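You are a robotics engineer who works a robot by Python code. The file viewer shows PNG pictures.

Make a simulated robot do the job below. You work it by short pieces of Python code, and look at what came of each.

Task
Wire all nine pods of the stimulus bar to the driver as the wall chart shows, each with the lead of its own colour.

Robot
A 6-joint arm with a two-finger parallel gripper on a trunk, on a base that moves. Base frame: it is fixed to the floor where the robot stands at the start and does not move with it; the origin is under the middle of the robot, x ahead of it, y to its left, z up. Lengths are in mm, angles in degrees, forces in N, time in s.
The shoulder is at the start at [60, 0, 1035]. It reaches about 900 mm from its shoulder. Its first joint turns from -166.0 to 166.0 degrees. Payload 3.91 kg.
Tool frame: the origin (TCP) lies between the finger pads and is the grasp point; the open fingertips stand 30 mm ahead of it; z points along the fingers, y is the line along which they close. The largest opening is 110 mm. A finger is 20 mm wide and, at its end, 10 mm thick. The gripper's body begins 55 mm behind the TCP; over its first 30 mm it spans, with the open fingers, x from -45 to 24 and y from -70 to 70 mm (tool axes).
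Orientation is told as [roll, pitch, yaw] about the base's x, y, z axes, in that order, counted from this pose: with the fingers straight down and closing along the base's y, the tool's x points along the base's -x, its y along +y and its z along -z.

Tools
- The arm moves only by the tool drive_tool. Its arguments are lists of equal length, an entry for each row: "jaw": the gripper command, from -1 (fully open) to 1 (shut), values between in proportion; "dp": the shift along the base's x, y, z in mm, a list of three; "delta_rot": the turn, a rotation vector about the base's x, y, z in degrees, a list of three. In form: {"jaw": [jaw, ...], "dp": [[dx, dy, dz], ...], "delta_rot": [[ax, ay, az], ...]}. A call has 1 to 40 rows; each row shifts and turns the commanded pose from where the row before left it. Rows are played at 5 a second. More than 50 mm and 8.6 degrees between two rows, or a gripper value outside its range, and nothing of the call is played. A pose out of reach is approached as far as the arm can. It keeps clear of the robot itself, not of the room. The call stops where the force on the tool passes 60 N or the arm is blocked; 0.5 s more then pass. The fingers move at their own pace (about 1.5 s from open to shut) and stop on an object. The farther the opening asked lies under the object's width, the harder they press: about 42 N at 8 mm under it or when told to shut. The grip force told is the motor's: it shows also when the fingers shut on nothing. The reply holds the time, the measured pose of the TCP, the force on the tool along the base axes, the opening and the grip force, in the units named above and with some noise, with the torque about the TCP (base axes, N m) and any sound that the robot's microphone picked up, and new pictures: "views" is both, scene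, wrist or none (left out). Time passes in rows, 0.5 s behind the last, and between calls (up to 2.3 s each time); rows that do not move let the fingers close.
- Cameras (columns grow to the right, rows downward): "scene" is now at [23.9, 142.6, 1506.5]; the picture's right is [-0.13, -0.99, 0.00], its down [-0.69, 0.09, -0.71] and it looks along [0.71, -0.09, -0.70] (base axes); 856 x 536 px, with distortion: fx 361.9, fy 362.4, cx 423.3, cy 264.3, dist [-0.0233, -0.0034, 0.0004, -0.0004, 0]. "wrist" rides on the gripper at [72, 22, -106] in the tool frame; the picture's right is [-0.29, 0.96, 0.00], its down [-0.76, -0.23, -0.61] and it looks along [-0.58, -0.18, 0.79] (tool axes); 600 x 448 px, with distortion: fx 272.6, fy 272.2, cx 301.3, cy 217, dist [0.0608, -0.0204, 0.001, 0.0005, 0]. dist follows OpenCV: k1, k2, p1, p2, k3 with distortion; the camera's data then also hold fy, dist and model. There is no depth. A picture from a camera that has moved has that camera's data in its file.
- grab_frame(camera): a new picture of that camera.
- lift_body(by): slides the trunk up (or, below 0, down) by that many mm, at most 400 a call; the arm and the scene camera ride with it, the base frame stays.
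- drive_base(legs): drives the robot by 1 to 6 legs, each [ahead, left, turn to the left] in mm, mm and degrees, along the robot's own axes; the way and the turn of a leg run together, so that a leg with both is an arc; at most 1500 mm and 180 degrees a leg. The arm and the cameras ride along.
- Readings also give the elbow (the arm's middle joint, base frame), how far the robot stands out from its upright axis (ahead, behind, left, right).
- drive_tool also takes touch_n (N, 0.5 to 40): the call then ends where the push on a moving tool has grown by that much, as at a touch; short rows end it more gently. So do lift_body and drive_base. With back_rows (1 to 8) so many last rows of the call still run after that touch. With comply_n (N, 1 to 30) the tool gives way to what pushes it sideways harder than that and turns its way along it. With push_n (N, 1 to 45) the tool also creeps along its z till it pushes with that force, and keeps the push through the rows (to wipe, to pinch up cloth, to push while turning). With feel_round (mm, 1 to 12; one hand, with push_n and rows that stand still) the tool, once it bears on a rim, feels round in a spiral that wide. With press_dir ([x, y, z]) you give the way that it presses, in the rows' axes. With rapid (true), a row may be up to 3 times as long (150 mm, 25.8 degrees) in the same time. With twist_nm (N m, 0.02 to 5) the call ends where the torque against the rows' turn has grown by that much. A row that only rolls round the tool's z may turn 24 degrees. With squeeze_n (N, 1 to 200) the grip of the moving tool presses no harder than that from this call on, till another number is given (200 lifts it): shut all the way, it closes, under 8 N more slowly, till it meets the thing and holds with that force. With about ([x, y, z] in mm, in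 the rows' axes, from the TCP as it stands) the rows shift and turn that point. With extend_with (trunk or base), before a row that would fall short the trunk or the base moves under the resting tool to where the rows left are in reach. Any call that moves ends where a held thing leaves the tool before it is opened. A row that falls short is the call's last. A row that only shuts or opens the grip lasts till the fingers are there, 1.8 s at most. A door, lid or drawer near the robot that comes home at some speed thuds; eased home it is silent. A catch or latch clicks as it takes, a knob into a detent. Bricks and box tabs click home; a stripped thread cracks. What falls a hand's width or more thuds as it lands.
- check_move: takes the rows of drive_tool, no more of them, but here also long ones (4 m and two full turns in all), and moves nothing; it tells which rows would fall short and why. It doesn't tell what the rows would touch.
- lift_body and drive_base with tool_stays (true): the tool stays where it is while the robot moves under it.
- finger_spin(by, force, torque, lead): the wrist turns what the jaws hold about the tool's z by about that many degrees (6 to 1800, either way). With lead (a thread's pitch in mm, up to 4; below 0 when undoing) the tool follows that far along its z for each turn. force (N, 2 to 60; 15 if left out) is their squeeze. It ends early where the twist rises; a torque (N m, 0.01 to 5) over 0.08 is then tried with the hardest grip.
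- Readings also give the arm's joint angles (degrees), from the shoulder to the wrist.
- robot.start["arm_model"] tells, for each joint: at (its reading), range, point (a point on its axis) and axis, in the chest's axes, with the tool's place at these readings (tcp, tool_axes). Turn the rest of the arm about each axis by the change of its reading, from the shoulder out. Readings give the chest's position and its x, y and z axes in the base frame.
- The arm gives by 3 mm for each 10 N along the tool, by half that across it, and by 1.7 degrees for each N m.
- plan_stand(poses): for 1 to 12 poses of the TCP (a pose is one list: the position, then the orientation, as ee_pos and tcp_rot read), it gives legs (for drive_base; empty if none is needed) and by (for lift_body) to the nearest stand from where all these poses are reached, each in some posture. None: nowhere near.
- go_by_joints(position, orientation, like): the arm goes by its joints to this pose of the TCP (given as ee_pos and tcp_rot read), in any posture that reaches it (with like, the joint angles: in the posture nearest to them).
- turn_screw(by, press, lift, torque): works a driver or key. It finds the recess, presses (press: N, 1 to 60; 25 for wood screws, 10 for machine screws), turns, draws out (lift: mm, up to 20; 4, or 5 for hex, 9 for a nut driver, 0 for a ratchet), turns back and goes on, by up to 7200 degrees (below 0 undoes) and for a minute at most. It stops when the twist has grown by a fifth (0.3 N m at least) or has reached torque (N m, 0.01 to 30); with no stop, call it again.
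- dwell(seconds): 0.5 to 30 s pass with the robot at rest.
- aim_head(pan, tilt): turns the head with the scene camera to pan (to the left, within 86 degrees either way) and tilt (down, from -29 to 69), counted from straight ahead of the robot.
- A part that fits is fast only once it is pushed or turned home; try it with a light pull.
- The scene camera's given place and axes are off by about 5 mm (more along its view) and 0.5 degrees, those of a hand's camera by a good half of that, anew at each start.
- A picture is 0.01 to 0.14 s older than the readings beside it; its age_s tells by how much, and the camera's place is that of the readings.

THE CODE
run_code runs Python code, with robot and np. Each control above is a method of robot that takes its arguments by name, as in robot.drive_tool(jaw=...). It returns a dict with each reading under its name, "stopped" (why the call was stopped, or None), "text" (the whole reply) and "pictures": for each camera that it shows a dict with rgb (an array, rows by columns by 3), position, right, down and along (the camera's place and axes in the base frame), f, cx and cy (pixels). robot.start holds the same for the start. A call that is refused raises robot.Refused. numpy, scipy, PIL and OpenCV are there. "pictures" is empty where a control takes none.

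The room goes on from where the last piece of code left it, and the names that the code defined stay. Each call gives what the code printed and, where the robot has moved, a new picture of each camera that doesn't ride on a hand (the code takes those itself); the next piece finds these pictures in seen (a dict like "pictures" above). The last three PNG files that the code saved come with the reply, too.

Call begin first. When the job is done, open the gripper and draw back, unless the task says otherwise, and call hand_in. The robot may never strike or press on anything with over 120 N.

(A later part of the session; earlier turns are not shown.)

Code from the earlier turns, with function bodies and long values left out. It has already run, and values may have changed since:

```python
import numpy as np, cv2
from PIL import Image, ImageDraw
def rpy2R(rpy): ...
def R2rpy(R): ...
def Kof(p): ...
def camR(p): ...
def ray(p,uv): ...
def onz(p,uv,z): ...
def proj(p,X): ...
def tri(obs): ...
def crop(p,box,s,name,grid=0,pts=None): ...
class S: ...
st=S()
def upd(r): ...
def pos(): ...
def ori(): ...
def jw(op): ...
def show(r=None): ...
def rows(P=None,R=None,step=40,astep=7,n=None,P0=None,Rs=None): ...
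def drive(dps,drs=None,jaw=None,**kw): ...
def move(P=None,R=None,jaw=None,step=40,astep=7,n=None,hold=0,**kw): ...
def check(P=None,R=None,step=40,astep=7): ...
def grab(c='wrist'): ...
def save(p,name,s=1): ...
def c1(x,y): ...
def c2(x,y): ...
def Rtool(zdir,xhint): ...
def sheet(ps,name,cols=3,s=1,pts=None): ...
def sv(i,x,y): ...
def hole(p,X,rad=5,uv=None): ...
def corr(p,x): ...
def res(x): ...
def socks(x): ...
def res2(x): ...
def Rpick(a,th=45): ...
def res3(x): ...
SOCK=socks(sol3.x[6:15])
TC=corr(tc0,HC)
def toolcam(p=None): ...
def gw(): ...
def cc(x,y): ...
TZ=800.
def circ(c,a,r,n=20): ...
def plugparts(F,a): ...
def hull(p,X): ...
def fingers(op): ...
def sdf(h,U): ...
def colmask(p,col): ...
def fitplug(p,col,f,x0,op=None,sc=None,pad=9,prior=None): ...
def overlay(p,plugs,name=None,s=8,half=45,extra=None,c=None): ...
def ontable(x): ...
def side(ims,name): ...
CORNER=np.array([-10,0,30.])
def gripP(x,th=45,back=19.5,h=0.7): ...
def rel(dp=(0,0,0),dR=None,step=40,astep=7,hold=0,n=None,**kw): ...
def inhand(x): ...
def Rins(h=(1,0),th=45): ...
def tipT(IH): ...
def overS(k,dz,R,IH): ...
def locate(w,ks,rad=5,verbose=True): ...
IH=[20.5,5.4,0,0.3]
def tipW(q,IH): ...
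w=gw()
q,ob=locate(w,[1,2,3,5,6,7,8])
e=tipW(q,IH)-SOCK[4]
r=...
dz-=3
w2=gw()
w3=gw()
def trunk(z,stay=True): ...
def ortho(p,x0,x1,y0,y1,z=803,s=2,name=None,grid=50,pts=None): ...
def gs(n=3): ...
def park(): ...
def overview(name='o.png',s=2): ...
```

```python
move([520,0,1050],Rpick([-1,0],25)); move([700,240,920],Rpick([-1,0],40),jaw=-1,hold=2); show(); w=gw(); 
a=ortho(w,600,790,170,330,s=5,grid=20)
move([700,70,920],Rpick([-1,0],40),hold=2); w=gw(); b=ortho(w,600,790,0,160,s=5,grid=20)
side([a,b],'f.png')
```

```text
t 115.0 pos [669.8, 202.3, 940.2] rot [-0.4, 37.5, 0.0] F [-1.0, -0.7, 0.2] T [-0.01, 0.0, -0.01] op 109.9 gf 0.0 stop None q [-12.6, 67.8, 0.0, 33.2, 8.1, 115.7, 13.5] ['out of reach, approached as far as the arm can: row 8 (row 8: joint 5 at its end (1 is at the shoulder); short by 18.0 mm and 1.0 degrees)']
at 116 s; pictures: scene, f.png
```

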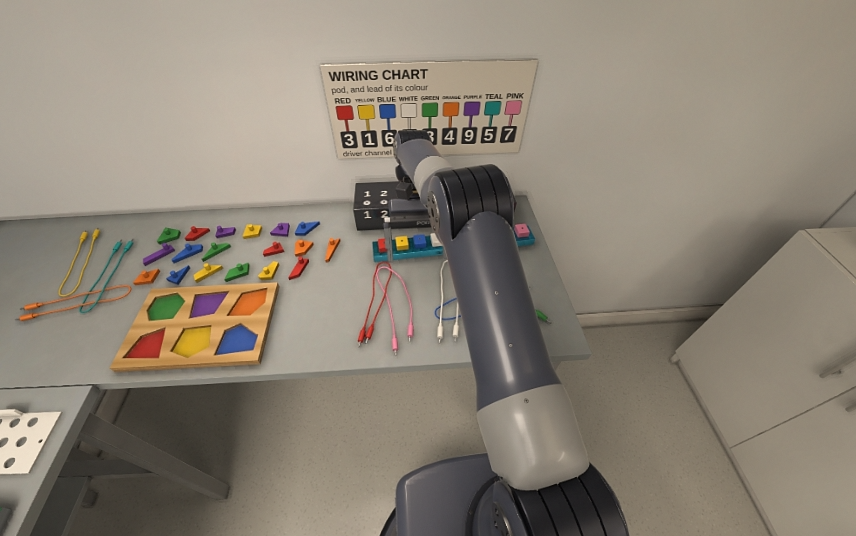

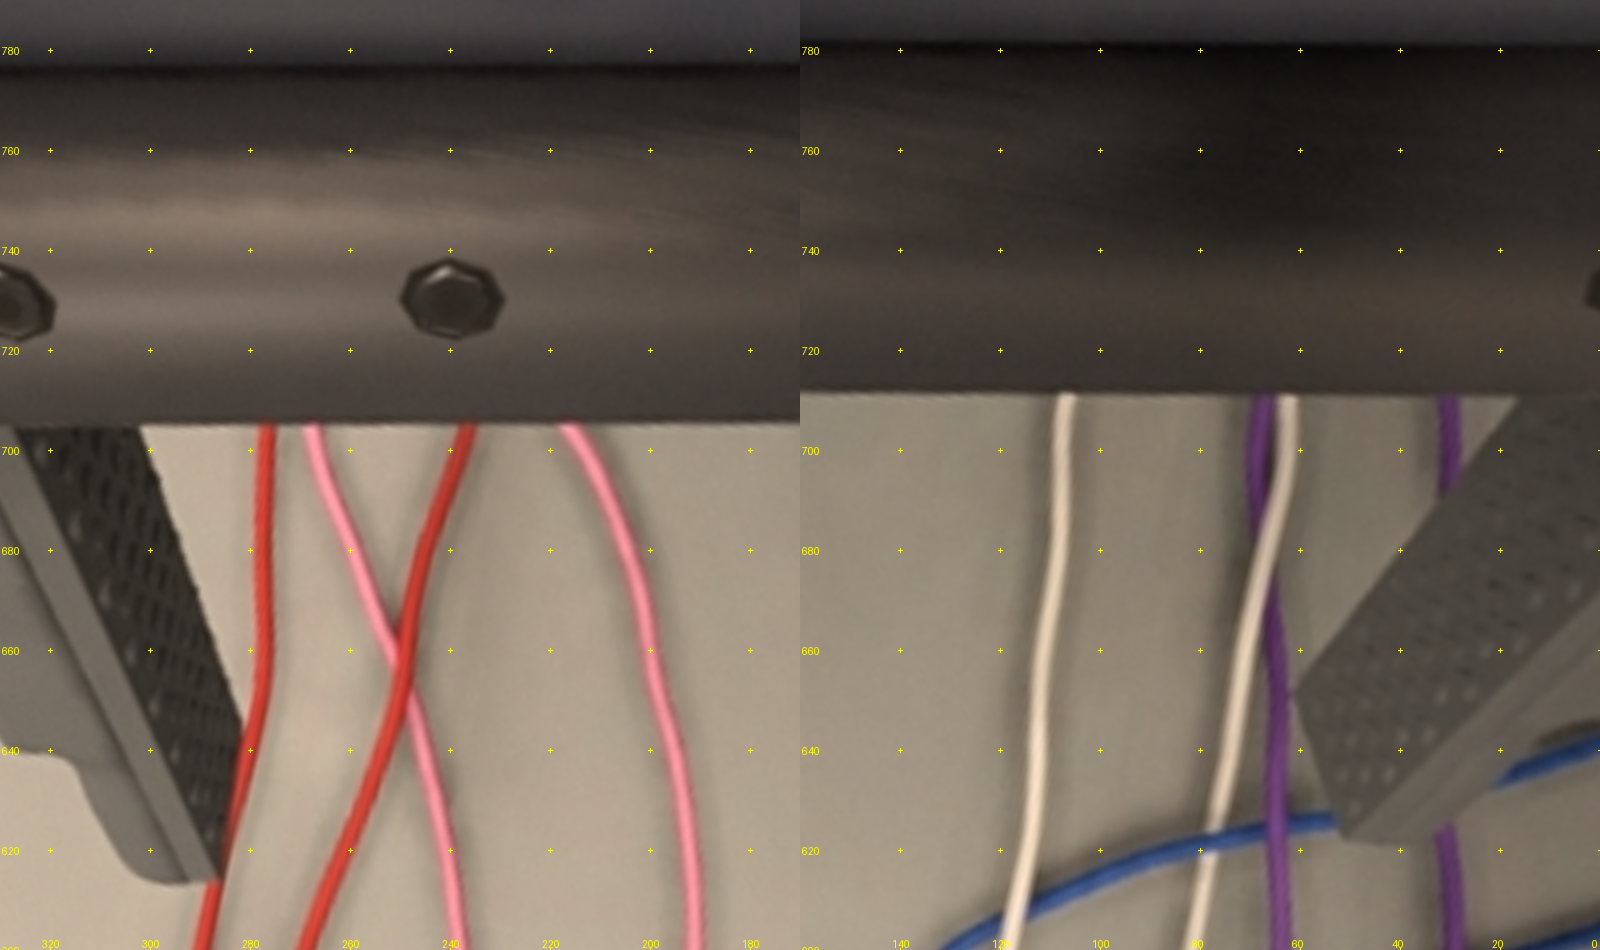

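```python
show()
def go(P=None,R=None,**kw):
    t=check(P,R)
    if 'every row' not in t: raise RuntimeError('unreachable '+t)
    r=move(P,R,**kw)
    if r['stopped'] and 'touch_n' not in kw: raise RuntimeError(r['stopped'])
    return r
move([660,100,950],Rpick([-1,0],10)); show()
go([700,240,900],Rpick([-1,0],5),hold=2); show(); w=gw(); 
a=ortho(w,620,790,170,330,s=5,grid=20)
go([700,70,900],Rpick([-1,0],5),hold=2); w=gw(); b=ortho(w,620,790,0,160,s=5,grid=20)
side([a,b],'f.png')
```

```text
t 116.0 pos [675.0, 166.8, 934.7] rot [0.3, 37.5, -0.1] F [0.0, -0.3, 0.5] T [-0.01, -0.02, 0.01] op 109.9 gf 0.0 stop None q [-9.3, 68.0, 0.0, 33.9, 6.7, 115.0, 10.3] ['out of reach, approached as far as the arm can: row 2 (row 2: joint 5 at its end (1 is at the shoulder); short by 34.0 mm and 1.0 degrees)']
t 117.4 pos [661.1, 99.8, 949.0] rot [0.0, 10.0, 0.0] F [-0.8, -0.4, 0.1] T [-0.02, 0.0, -0.01] op 109.9 gf 0.1 stop None q [-4.2, 45.6, 0.0, 66.8, 0.7, 77.5, 3.9] []
t 118.7 pos [697.9, 240.6, 899.5] rot [-0.1, 5.3, 0.0] F [0.0, -0.1, -0.2] T [0.0, 0.01, 0.02] op 109.9 gf 0.0 stop None q [-17.8, 56.3, 0.0, 55.8, 1.7, 73.1, 17.2] []
at 121 s; pictures: scene, f.png
```

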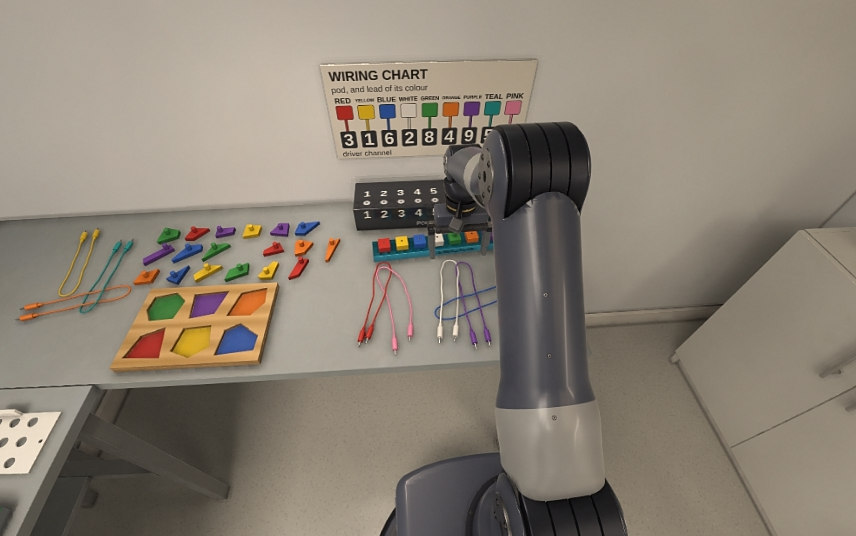

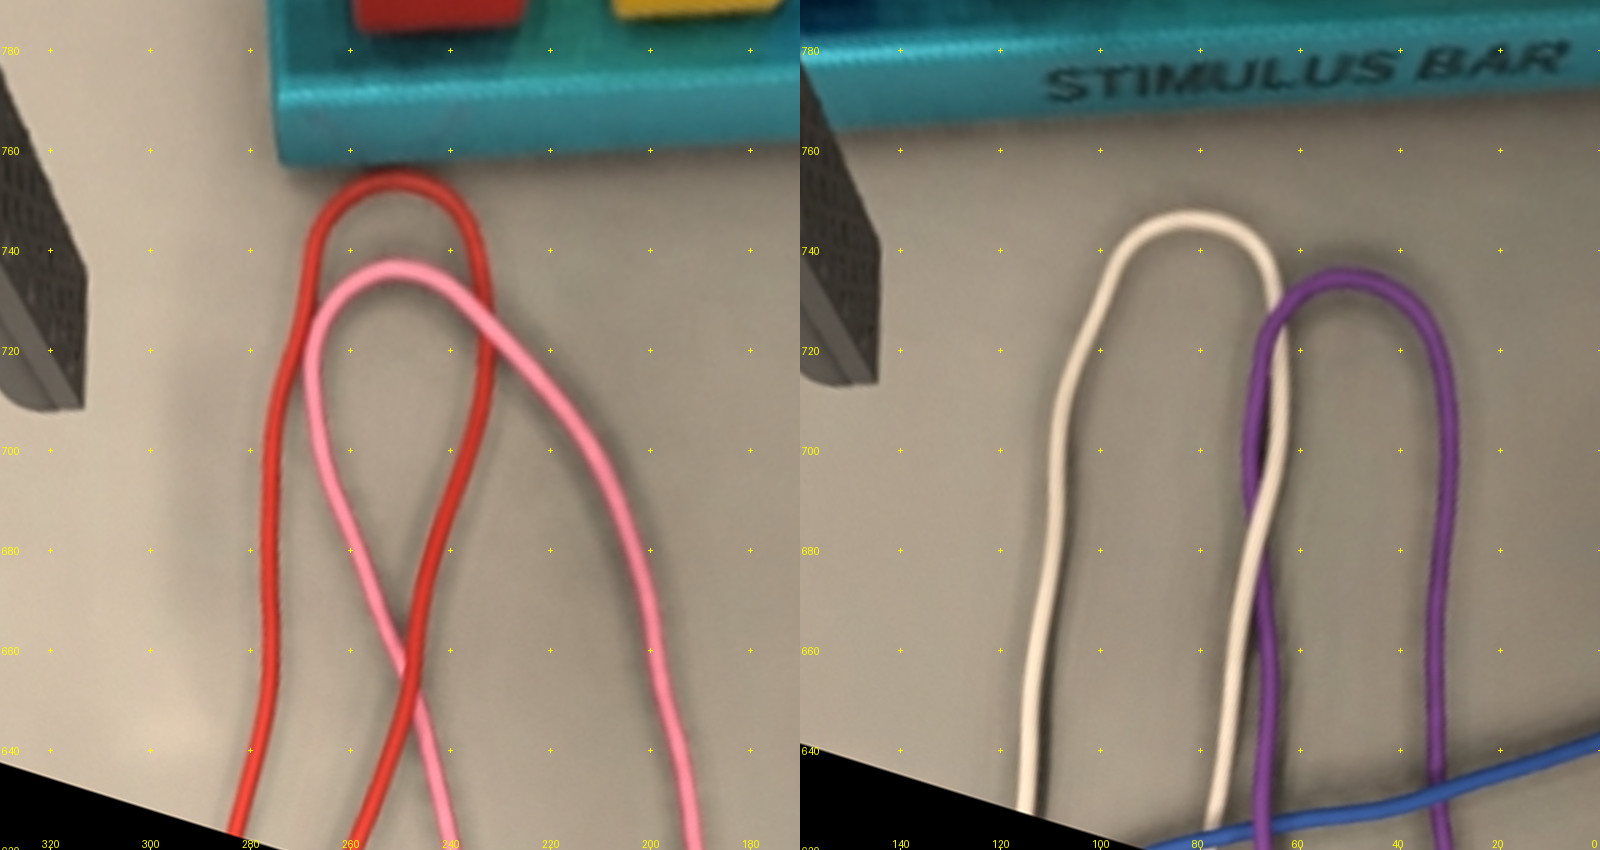

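```python
go([640,50,870],Rpick([-1,0],25),hold=2); w=gw(); a=ortho(w,550,670,0,160,s=5,grid=20)
go([600,80,870],Rpick([-1,0],5),hold=2); w2=gw(); b=ortho(w2,550,670,0,160,s=5,grid=20)
side([a,b],'f.png'); save(w2,'w.png',2)
```

```text
at 123 s; pictures: scene, f.png, w.png
```

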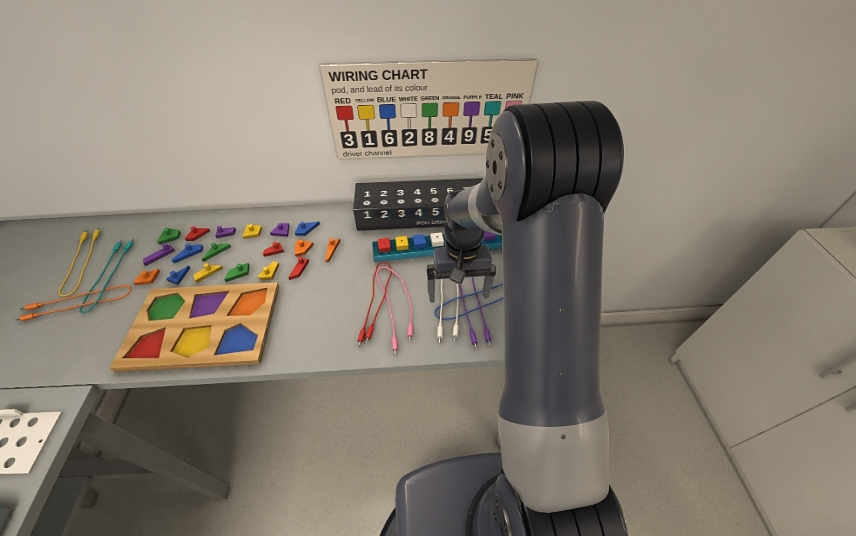

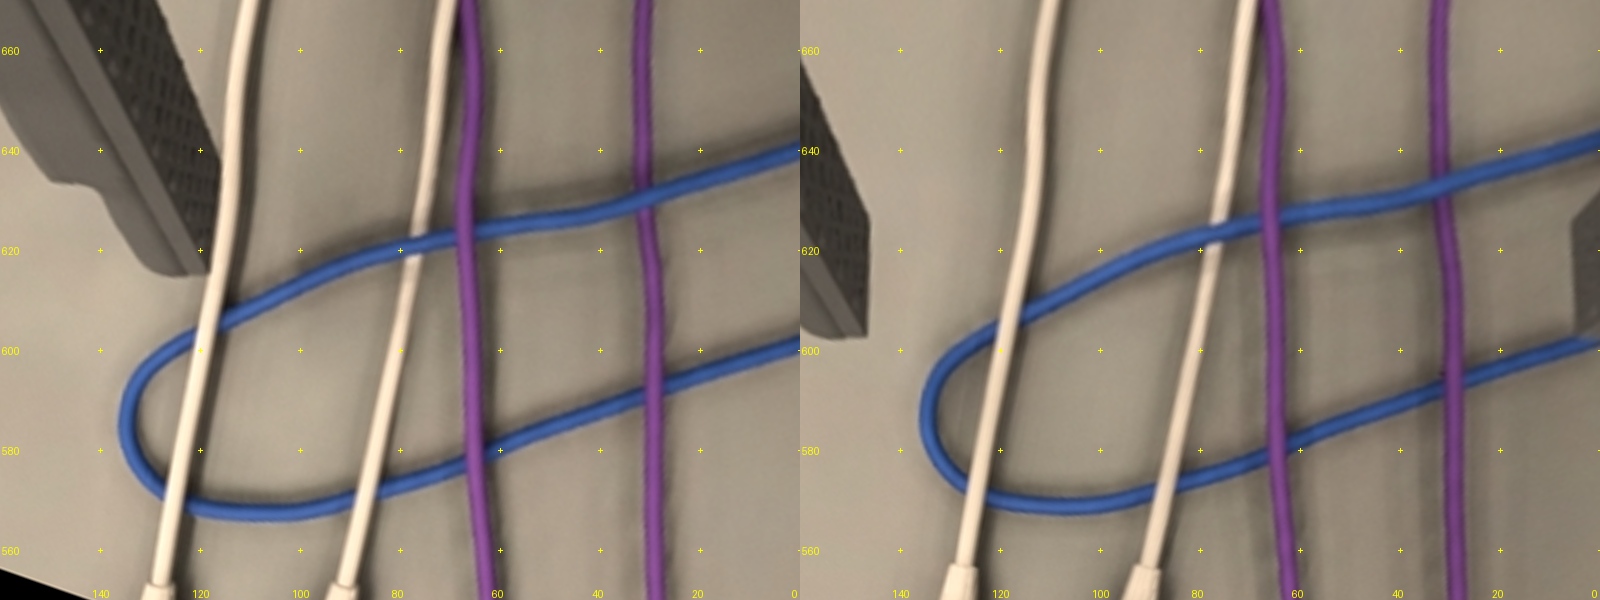

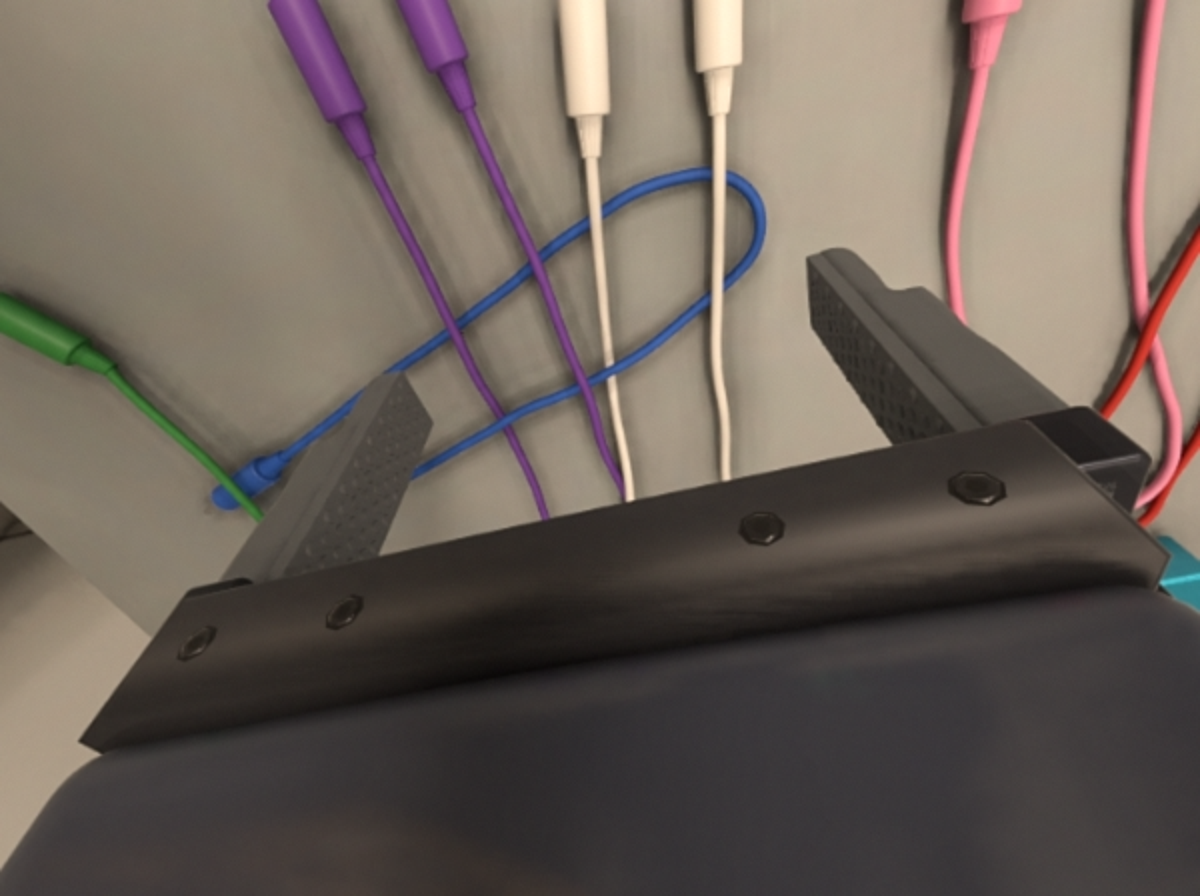

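```python
lib4=r'''
def look_plug(col,x0,th=45,op=24,h=55):
    P,R=gripP(x0,th)
    go(P+[0,0,h]-15*ontable(x0)[1]*0,R,jaw=jw(50),hold=3); w=gw()
    best=None
    F,a=ontable(x0); n=np.array([-a[1],a[0]])
    for da in (0,-7,7):
        xx=[x0[0]+da*a[0],x0[1]+da*a[1],x0[2]]
        x,q=fitplug(w,col,ontable,xx,op=50,sc=[4,4,8],pad=16)
        if best is None or q>best[1]: best=(x,q)
        if q>0.9: break
    x,q=best; x,q=fitplug(w,col,ontable,x,op=50)
    im1=overlay(w,[ontable(x)],s=6,half=55); print('far fit',x,q)
    if q<0.7: im1.save('f.png'); raise RuntimeError('poor fit')
    P,R=gripP(x,th); go(P+[0,0,22],R,jaw=jw(op),hold=3); w=gw()
    x,q=fitplug(w,col,ontable,x,op=op); print('near fit',x,q)
    im2=overlay(w,[ontable(x)],s=6,half=55); side([im1,im2],'f.png')
    if q<0.7: raise RuntimeError('poor fit')
    st.plug=(col,x,w,th); return x
def fit_inhand(w,col,IH0):
    f=lambda x: inhand([x[0],IH0[1],IH0[2],x[1]])
    x,q=fitplug(toolcam(w),col,f,[IH0[0],0.3],op=10,sc=[1.5,0.5],prior=lambda x:2*(x[1]-0.3)**2)
    return [x[0],IH0[1],IH0[2],x[1]],q
def take(back=20.):
    col,x,w,th=st.plug
    P,R=gripP(x,th,back=back,h=0); d=P-w['tcp_c']
    rel([d[0],d[1],d[2]+6],R@w['R_c'].T,step=8,hold=2)
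    r=rel([0,0,-12],step=1,touch_n=2.5)
    drive([[0,0,0]]*2); F0=st.r['mean force']
    if F0[2]>1.5: drive([[0,0,0.6*(F0[2]-0.5)]]+[[0,0,0]]*2)
    w1=gw(); hh=(w1['tcp_c']+w1['R_c']@CORNER)[2]-TZ; h2=(pos()+ori()@CORNER)[2]-TZ
    print('touch',bool(r['stopped']),F0,'corner height',round(hh,1),round(h2,1))
    drive([[0,0,0]]*3,jaw=1); w2=gw(); print('opening',st.r['opening'],st.r['force'])
    rel([0,0,25],step=8,hold=2); w3=gw()
    IH,q=fit_inhand(w3,col,[back,5.4,th-45]); print('in hand',np.round(IH,2),q,'op',st.r['opening'])
    st.IH=IH; st.col=col; st.th=th; st.w_held=w3
    side([overlay(toolcam(g),[inhand(IH)],s=6,half=48,c=(298,170)) for g in (w1,w2,w3)],'g.png')
'''
open('lib4.py','w').write(lib4); exec(lib4)
go([580,150,920],Rpick([-1,0],30))
look_plug('pink',[532,198,178],op=22); show()
```

```text
far fit [530.3  197.09 172.85] 0.9977296662426764
near fit [530.81 197.33 173.19] 0.9904599154452414
t 127.1 pos [564.6, 193.2, 852.4] rot [0.6, 44.9, -7.0] F [0.0, -1.1, 0.0] T [0.0, 0.0, 0.01] op 21.7 gf 0.1 stop None q [-11.6, 62.7, 0.0, 64.7, 13.6, 95.5, 14.7] []
at 127 s; pictures: scene, f.png
```

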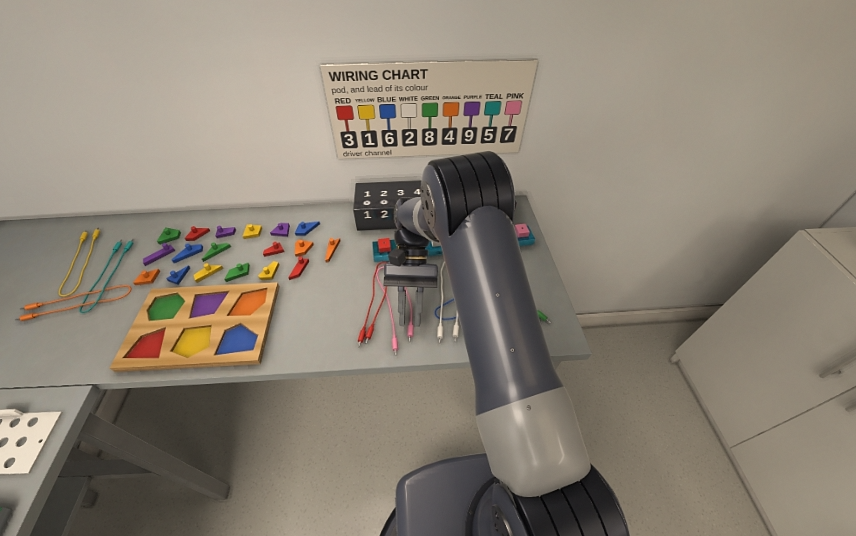

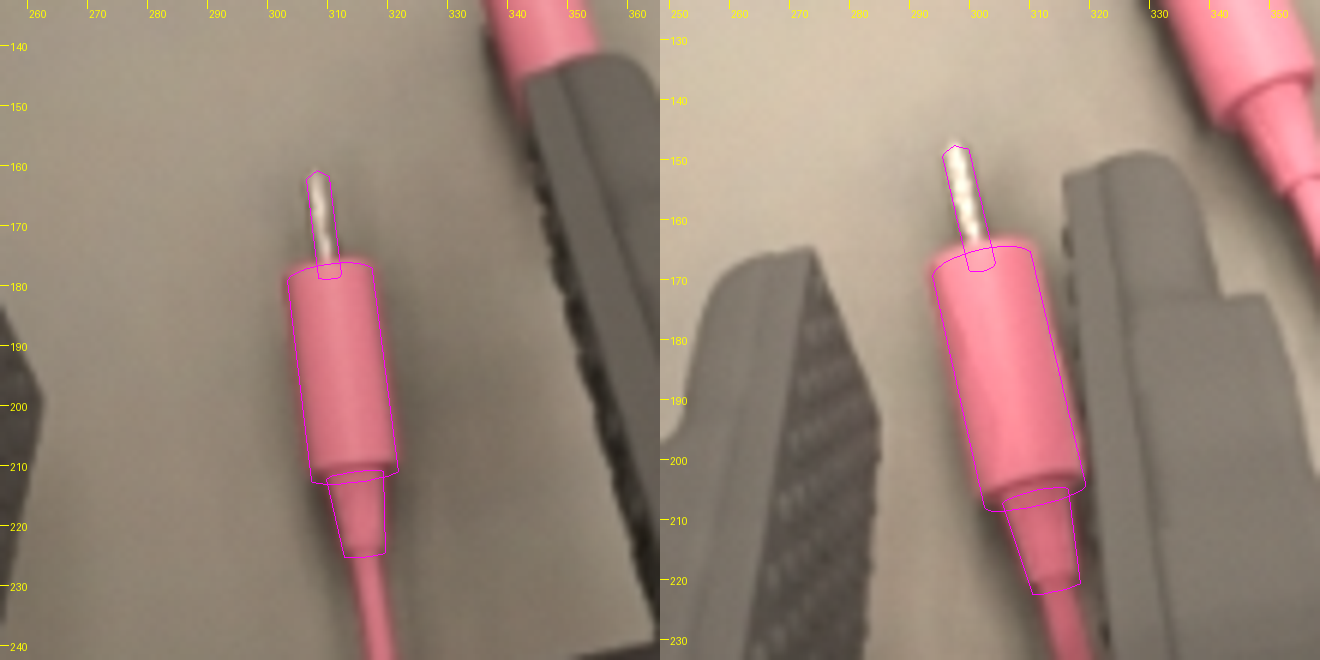

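```python
take()
go([640,170,1000],rpy2R([0,0,0]),step=20); 
go([730,170,1100],Rins(th=70),step=15,hold=2); show()
a=gs(1); crop(a,(300,130,560,370),4,'s.png')
```

```text
STOPPED stopped in row 9: the force on the tool changed by as much as was asked; the commanded pose now lies on the row's line, as far along as the tool got
touch True [-0.28, 0.18, 0.07] corner height -0.1 0.9
opening 10.4 [-0.2, -0.3, -0.4]
in hand [21.46  5.4   0.   -0.58] 0.9789991032603561 op 10.4
t 138.1 pos [729.5, 168.8, 1098.3] rot [0.3, -20.0, 0.1] F [0.2, -0.3, 0.1] T [-0.01, -0.03, 0.03] op 10.5 gf 41.9 stop None q [-12.1, 33.9, 0.0, 61.3, -4.2, 65.1, 13.1] []
at 138 s; pictures: scene, g.png, s.png
```

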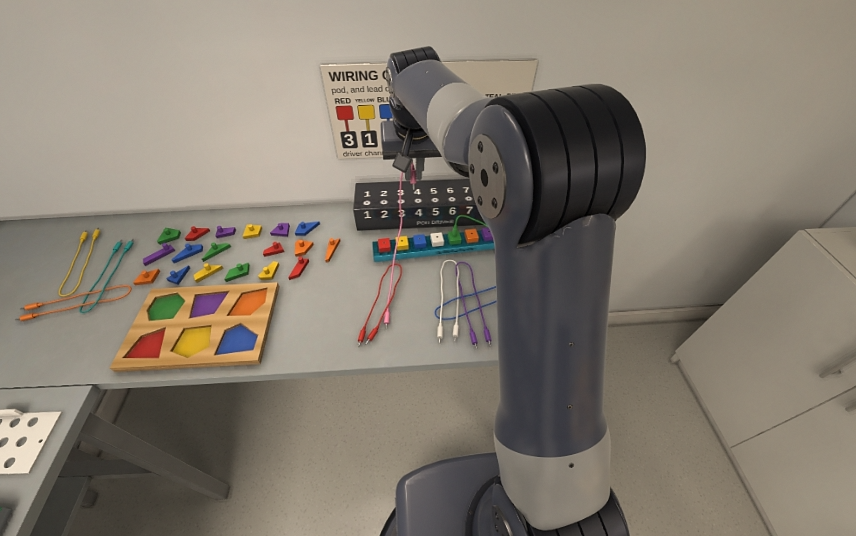

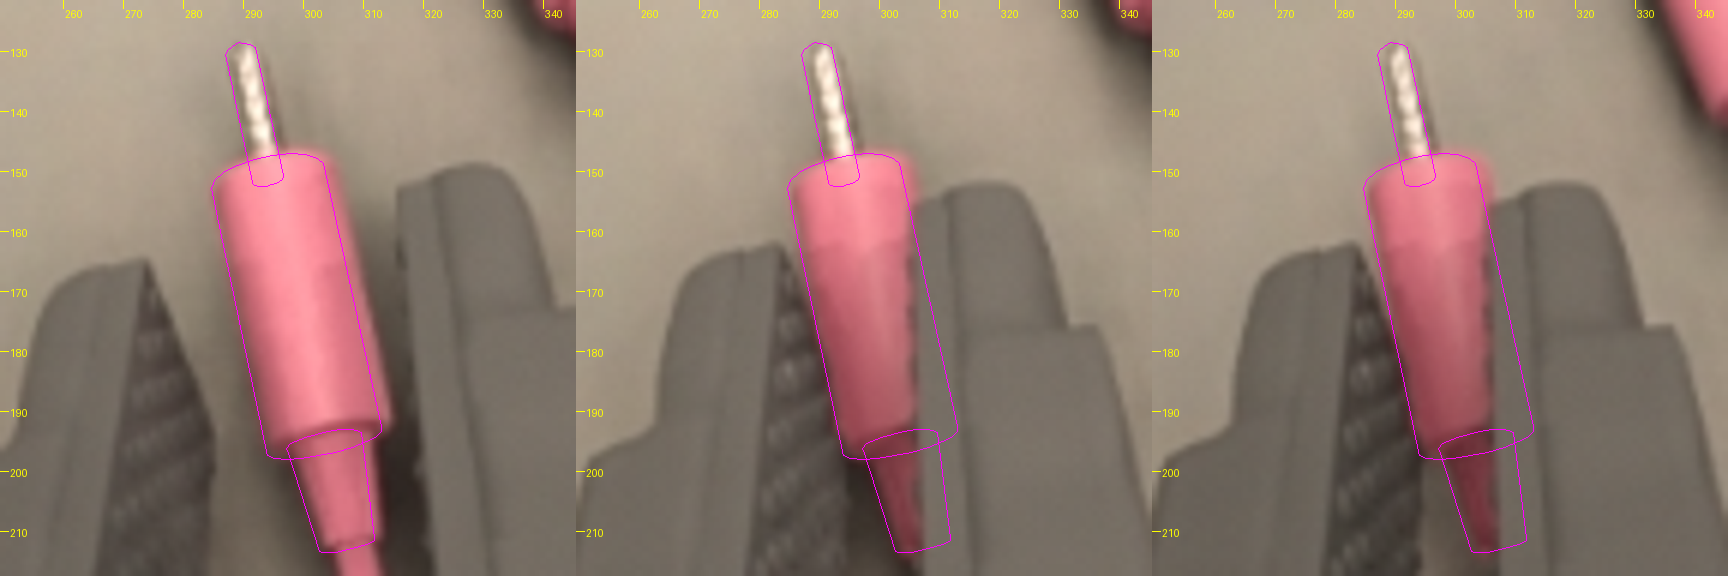

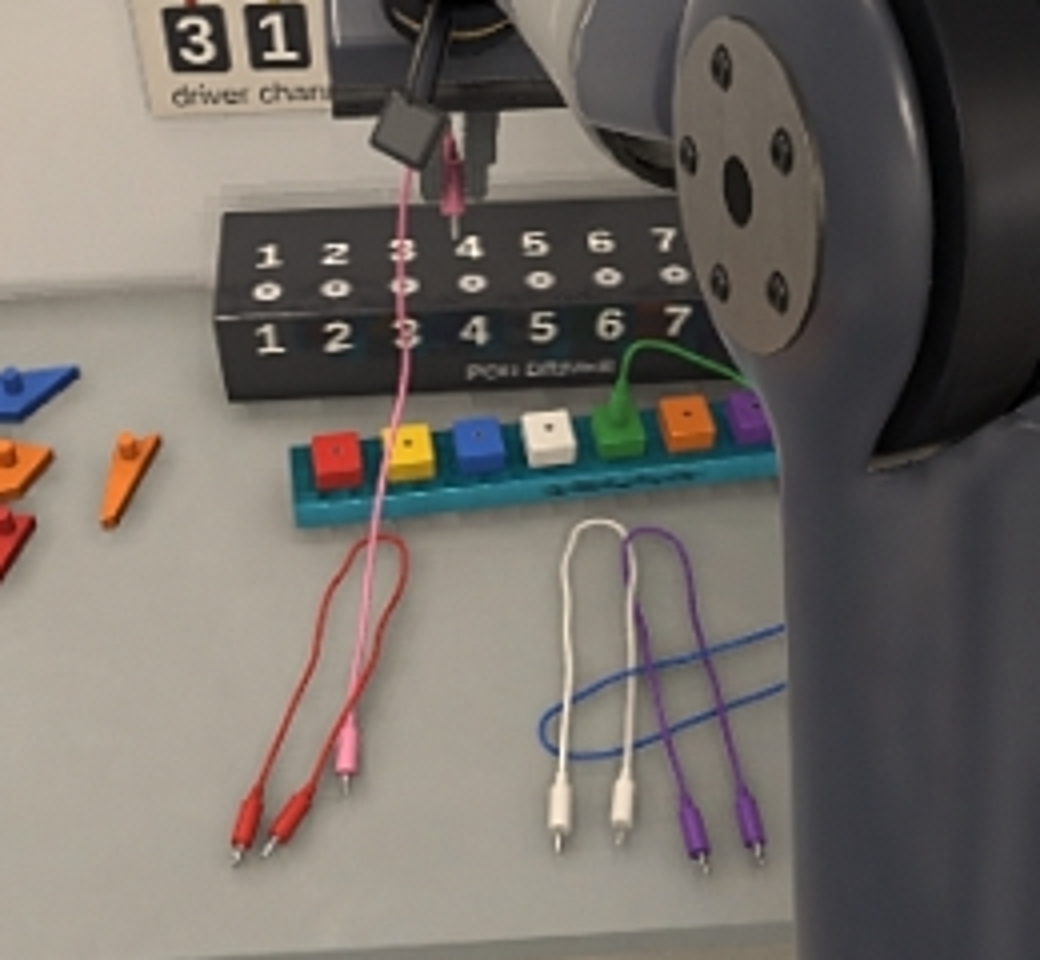

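```python
st.IH[3]=0.1
ims=[]
for P,th in (([790,170,1140],55),([770,170,1200],45),([700,170,1290],45)):
    go(P,Rins(th=th),step=10,hold=2); a=gs(1); ims.append(crop(a,(320,40,480,370),3,None)); show()
side(ims,'s.png')
```

```text
t 141.4 pos [789.7, 170.1, 1140.9] rot [-0.4, -35.0, 0.5] F [0.5, -0.5, -0.7] T [-0.02, 0.05, -0.02] op 10.5 gf 42.0 stop None q [-12.0, 35.8, 0.0, 55.3, -8.5, 54.9, 14.5] []
t 143.3 pos [769.4, 169.4, 1199.2] rot [-0.1, -44.8, -0.1] F [0.0, -0.9, -0.1] T [0.0, 0.0, -0.03] op 10.5 gf 42.3 stop None q [-13.2, 27.5, 0.0, 61.5, -12.7, 47.6, 18.2] []
t 146.2 pos [700.4, 170.7, 1292.0] rot [0.3, -45.1, -0.3] F [0.8, 0.5, -0.1] T [-0.01, 0.05, 0.0] op 10.4 gf 42.2 stop None q [-15.3, 16.8, 0.0, 60.1, -12.5, 59.6, 17.6] []
at 146 s; pictures: scene, s.png
```

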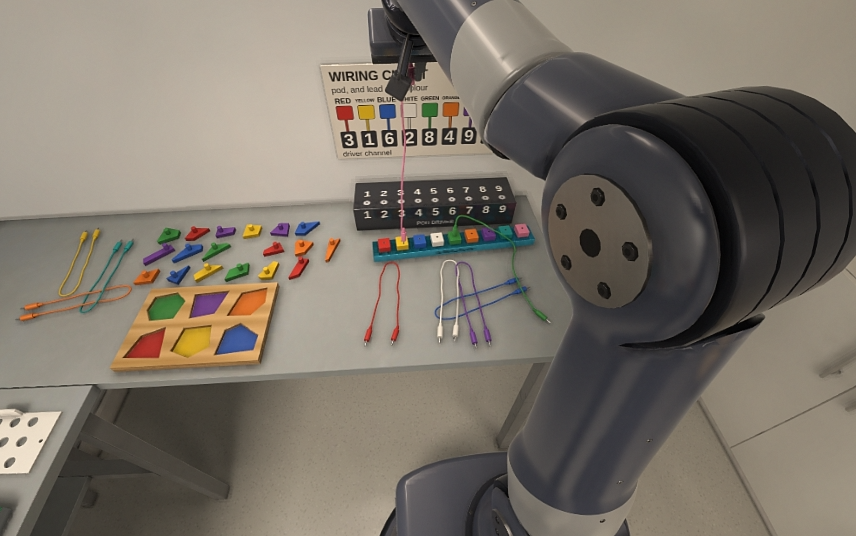

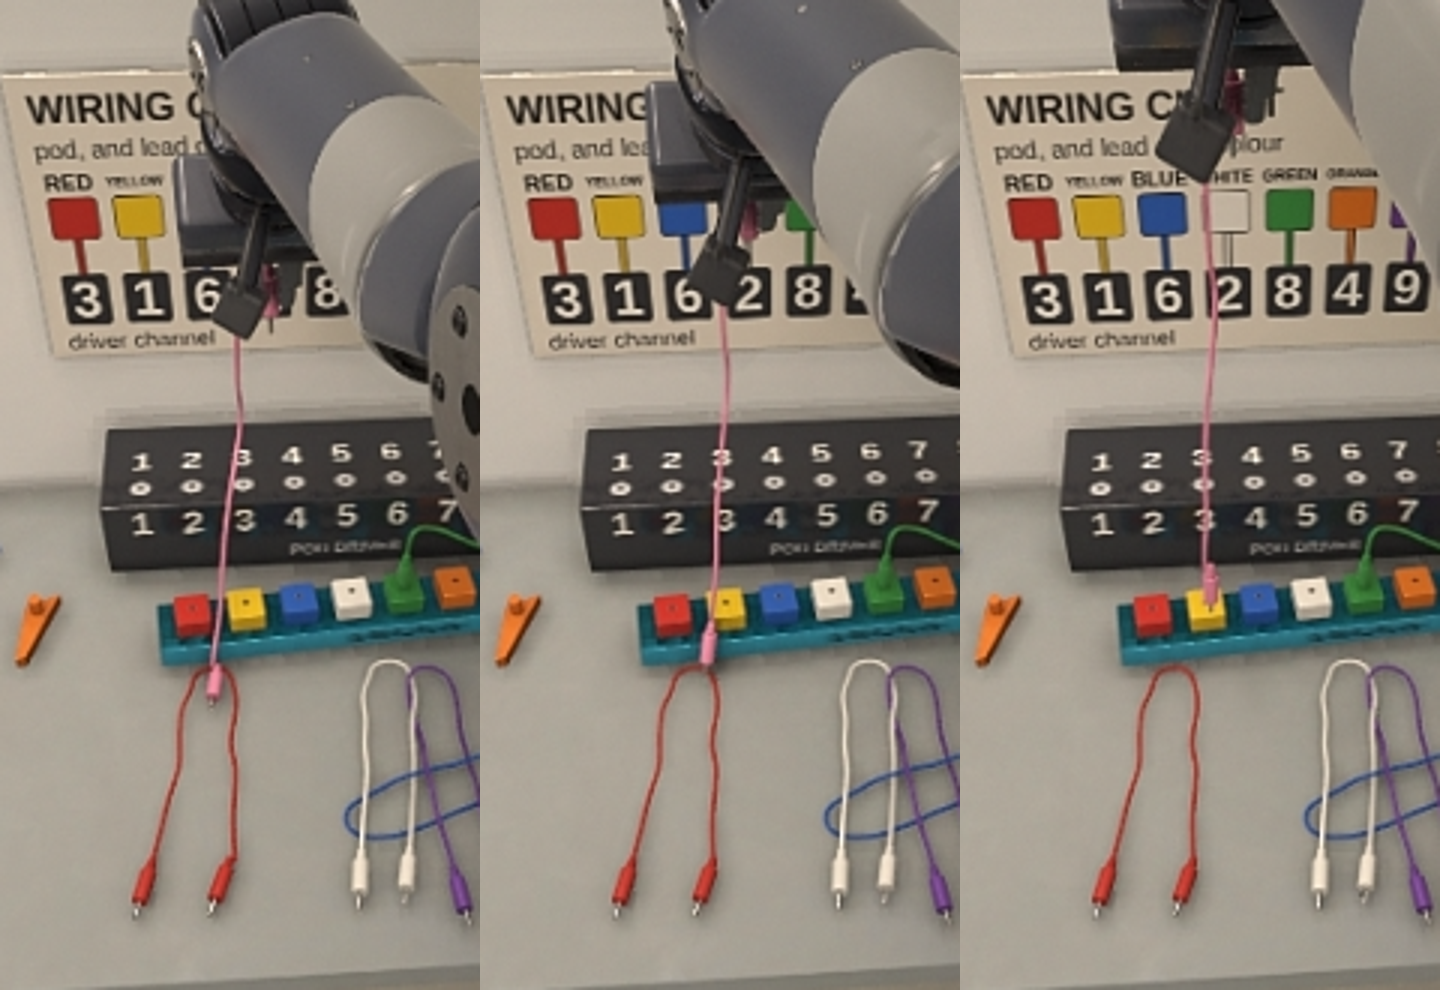

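```python
o,d=ray(a,(403,243))
for x in (700,720,740,760): print(o+d*(x-o[0])/d[0])
go([490,-70,1270],Rins(),step=15,hold=4); trunk(835); show()
upd(robot.aim_head(pan=-20,tilt=45))
a=gs(1); w=gw(); save(w,'w.png',1.5)
```

```text
[700.   200.55 925.09]
[720.   200.34 905.31]
[740.   200.13 885.53]
[760.   199.91 865.75]
Traceback (most recent call last):
  File "code32", line 4, in <module>
    go([490,-70,1270],Rins(),step=15,hold=4); trunk(835); show()
    ~~^^^^^^^^^^^^^^^^^^^^^^^^^^^^^^^^^^^^^^
  File "code27", line 5, in go
    if 'every row' not in t: raise RuntimeError('unreachable '+t)
                             ^^^^^^^^^^^^^^^^^^^^^^^^^^^^^^^^^^^^
RuntimeError: unreachable would fall short: row 9 (row 9: the arm would meet the robot's body; short by 9.0 mm and 0.0 degrees; the last pose is in reach with the trunk moved by -50.0 mm; with extend_with the robot looks for a place from which the rows are in reach)
at 148 s; pictures: scene
```

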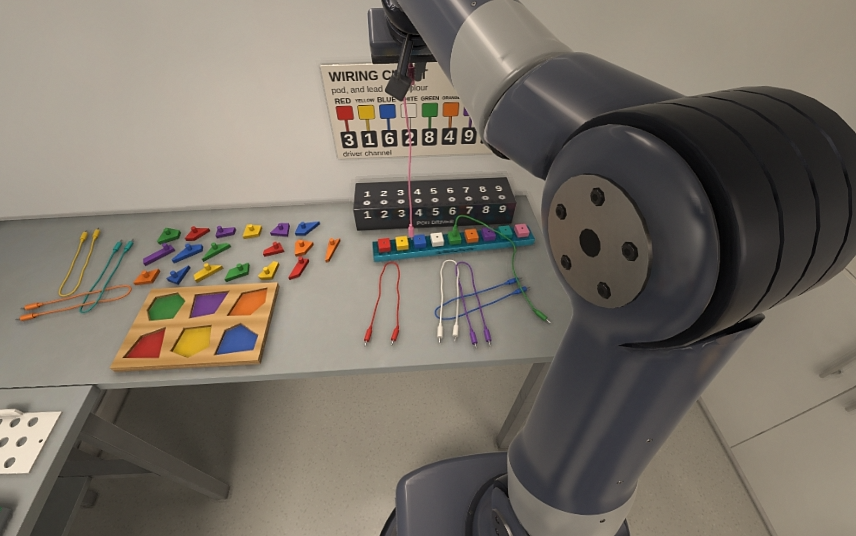

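```python
go([640,100,1290],Rins(th=80),step=12)
go([490,-70,1280],Rins(th=85),step=12,hold=4); show()
upd(robot.aim_head(pan=-20,tilt=50)); upd(robot.dwell(seconds=6))
a=gs(1); w=gw(); save(w,'w.png',1.5)
```

```text
t 154.8 pos [489.5, -70.1, 1279.1] rot [-0.1, -4.9, -0.4] F [0.6, 0.1, -0.1] T [0.01, 0.02, 0.02] op 10.4 gf 42.2 stop None q [22.6, 6.7, 0.0, 63.3, 1.9, 105.2, -21.7] []
at 162 s; pictures: scene, w.png
```

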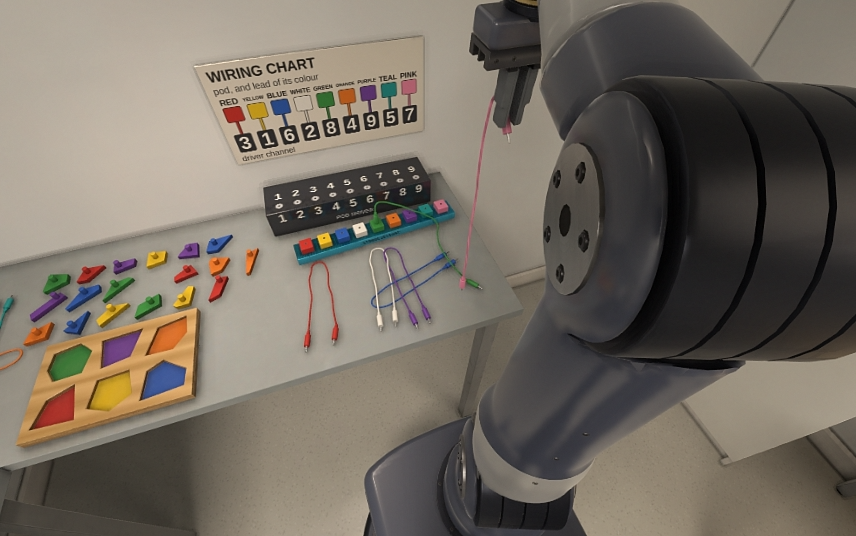

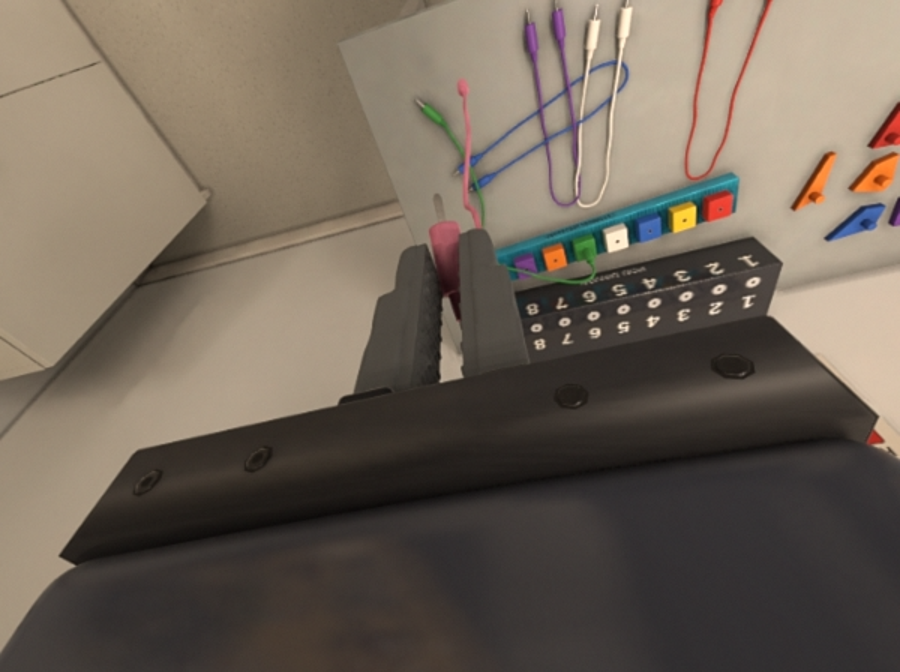

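```python
X,e=tri([(a,(462.5,284.5)),(w,(463/1.5,87/1.5))]); print(X,e,X-pos())
off=X-pos()
def path(pts,step=10,hold=0,**kw):
    P0,Rs=pos(),ori(); D=[];A=[]
    for P,R in pts:
        d,r=rows(P,R,step,5,P0=P0,Rs=Rs); D+=d;A+=r; P0=np.array(P,float);Rs=R
    # reach check on a coarse version
    P0,Rs=pos(),ori(); Dc=[];Ac=[]
    for P,R in pts:
        d,r=rows(P,R,100,25,P0=P0,Rs=Rs); Dc+=d;Ac+=r; P0=np.array(P,float);Rs=R
    t=robot.check_move(jaw=[st.jaw]*len(Dc),dp=Dc,delta_rot=Ac)['text']
    if 'every row' not in t: raise RuntimeError('unreachable '+t)
    r=drive(D+[[0,0,0]]*hold,A+[[0,0,0]]*hold,**kw)
    if r['stopped']: raise RuntimeError(r['stopped'])
    return r
```

```text
[527.03 -56.23 864.08] [array([0., 0.]), array([0., 0.])] [  37.53   13.87 -415.02]
at 162 s; pictures: none, as the robot has not moved
```

```python
def hp(x,y,z): return [x-37,y-14,z]
R85=Rins(th=85)
path([(hp(497,-40,1260),R85)],step=6,hold=5)
path([(hp(497,-45,1240),R85),(hp(497,-105,1208),R85),(hp(505,-150,1170),R85),(hp(560,-170,1125),R85)],step=8,hold=2)
a1=gs(1); w1=gw()
path([(hp(660,-165,1040),Rins(th=70))],step=10,hold=2); w2=gw(); a2=gs(1)
side([crop(w1,(150,0,450,200),2.5,None),crop(w2,(150,0,450,200),2.5,None)],'f.png')
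```

```text
at 175 s; pictures: scene, f.png
```

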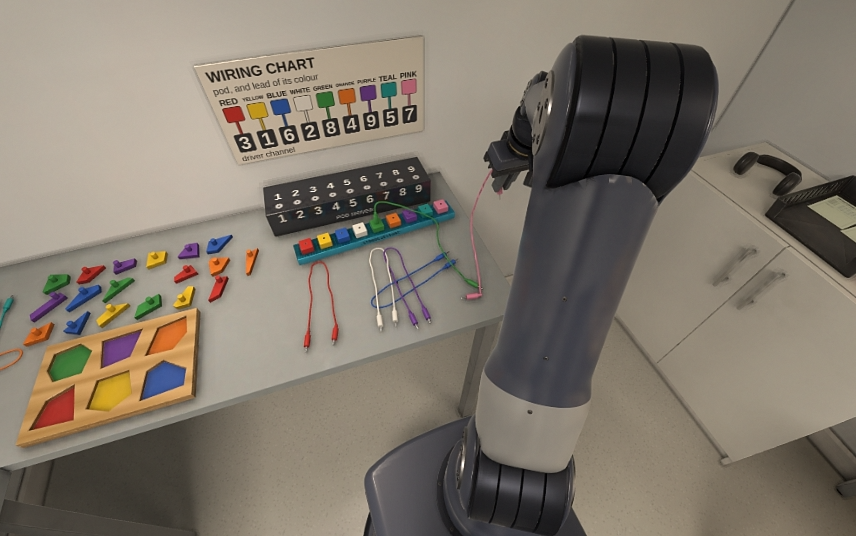

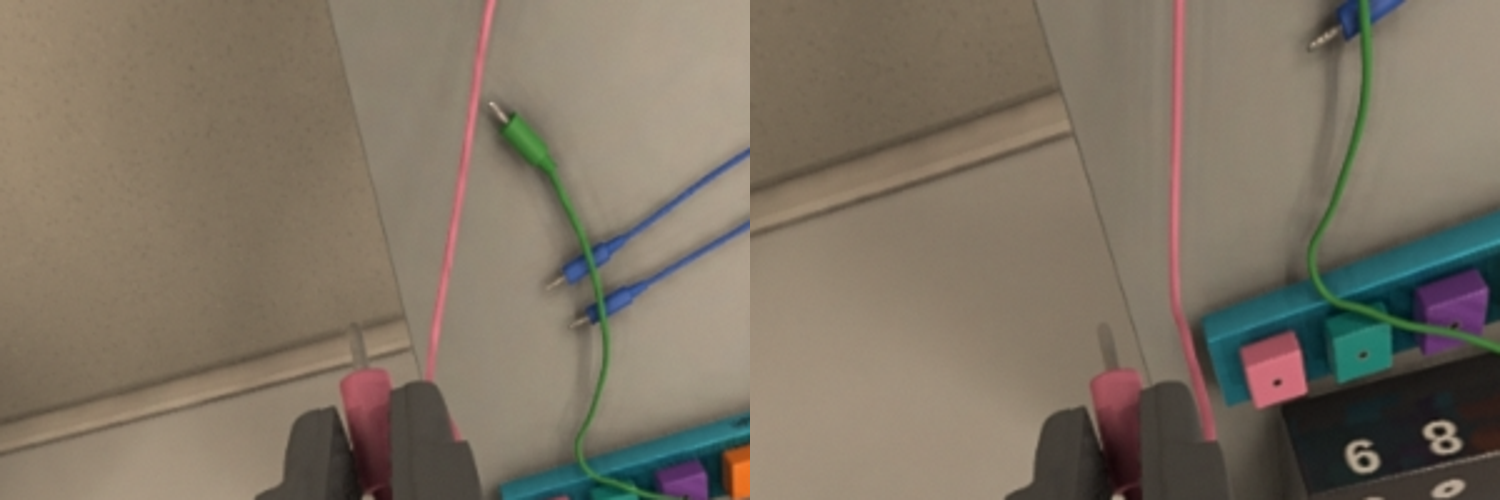

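```python
lib5=r'''
def vis_socks(w,k,done):
    row=range(9) if k<9 else range(9,18); out=[]
    for j in row:
        if j in done: continue
        uv=proj(w,SOCK[j])
        if not(10<uv[0]<590 and 10<uv[1]<280-(uv[0]-95)*0.213): continue
        U=uv[None]
        if min(sdf(hull(TC,fg),U)[0] for fg in fingers(10))<5: continue
        if min(sdf(hull(TC,P),U)[0] for P in plugparts(*inhand(st.IH)))<(3.5 if j==k else 5): continue
        out.append(j)
    return out
def align(k,R=None,dzs=(18,5)):
    R=Rins(th=st.th) if R is None else R; st.k=k
    go(overS(k,dzs[0],R,st.IH),R,step=8,hold=3)
    ims=[]
    for i,dz in enumerate(list(dzs[1:])+[None]):
        w=gw(); q,ob=locate(w,vis_socks(w,k,DONE),rad=4); e=tipW(q,st.IH)-SOCK[k]; print('tip-socket',e,'F',st.r['force'])
        ims.append(overlay(toolcam(w),[inhand(st.IH)],s=7,half=52,extra=np.atleast_2d(proj(q,SOCK)),c=(291,140)))
        if dz is not None: rel([-e[0],-e[1],dz-e[2]],R@q['R_c'].T,step=5,hold=3)
    st.e=e; st.q=q; side(ims,'f.png'); save(w,'w.png',1.5)
def fmean(n=3):
    return np.array(drive([[0,0,0]]*n)['mean force'])
def push_in(bias=(0,0)):
    k=st.k; e=st.e
    F0=fmean(4)
    drive([[-e[0]+bias[0],-e[1]+bias[1],0]]+[[0,0,0]]*2); z0=pos()[2]-e[2]; dz=e[2]
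    n=int(np.ceil(dz+2)); drive([[0,0,-(dz+2)/n]]*n); dz=-2
    for d in (2,2):
        r=drive([[0,0,-d/2]]*2+[[0,0,0]]*3); dz-=d; F=np.array(r['mean force'])-F0; print(' cmd',dz,'z',round(pos()[2]-z0,1),F)
        if F[2]>5:
            w=gw(); q,ob=locate(w,[j for j in vis_socks(w,k,DONE) if j!=k],rad=4); print('blocked? tip',tipW(q,st.IH)-SOCK[k])
            overlay(toolcam(w),[inhand(st.IH)],'g.png',s=10,half=40,extra=np.atleast_2d(proj(q,SOCK)),c=(291,140))
            st.dz=dz; return False
    while dz>-30:
        lat=np.clip(F[:2]*0.2,-0.4,0.4)*(np.abs(F[:2])>1.2)
        d=3 if dz>-20 else 2
        r=drive([[lat[0]/3,lat[1]/3,-d/3]]*3+[[0,0,0]]*3); dz-=d; F=np.array(r['mean force'])-F0; print(' cmd',dz,'z',round(pos()[2]-z0,1),F)
        if F[2]>14.5: break
    w=gw(); q,ob=locate(w,[j for j in vis_socks(w,k,DONE) if j!=k],rad=4); t=tipW(q,st.IH)-SOCK[k]; print('pressed tip',t)
    st.dz=dz; st.F0=F0; st.z0=z0; st.im_press=overlay(toolcam(w),[inhand(st.IH)],'g.png',s=7,half=52,extra=np.atleast_2d(proj(q,SOCK)),c=(291,160))
    return pos()[2]-z0<-12.3 and t[2]<-12.8
def release(op=24):
    k=st.k; F=fmean()-st.F0
    d=max(0,(F[2]-2)*0.6); drive([[0,0,d/3]]*3); st.dz+=d; up=0
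    for i in range(6):
        F=fmean()-st.F0; print('  pull',round(st.dz,1),round(pos()[2]-st.z0,1),F)
        if F[2]<-2.2: break
        drive([[0,0,1.]]); st.dz+=1
    held=F[2]<-2.2 and pos()[2]-st.z0<-12
    drive([[0,0,-1.5]]*3); F=fmean()-st.F0; print('held',held,'reseated with',F)
    drive([[0,0,max(0,F[2])*0.5]]+[[0,0,0]]*2)
    drive([[0,0,0]]*3,jaw=jw(op))
    rel(-30*ori()[:,2],step=8,hold=2); w=gw(); DONE.add(k)
    q,ob=locate(w,[j for j in vis_socks(w,k,DONE)],rad=4,verbose=False)
    side([st.im_press,overlay(q,[(SOCK[k],np.array([0,0,-1.]))],s=7,half=52)],'g.png'); save(w,'w.png',1.5)
    return held
'''
open('lib5.py','w').write(lib5); exec(lib5)
DONE={4}
trunk(835)
R=Rins(); path([([720,-150,980],R),(overS(8,45,R,st.IH),R)],step=12)
align(8)
```

```text
locate [6, 7, 8] shift [-0.52  0.58 -0.73] [0.04 0.01 0.04] res [ 0.1  0.  -0.1  0.   0.  -0.1]
tip-socket [-0.34  1.35 18.85] F [0.1, -0.6, -0.1]
locate [5, 6, 8] shift [0.1  0.74 0.81] [-0.02 -0.03  0.07] res [-0.1  0.1  0.2 -0.1 -0.1  0. ]
tip-socket [-0.38 -0.53  4.63] F [0.4, -0.7, -0.3]
at 185 s; pictures: scene, f.png, w.png
```

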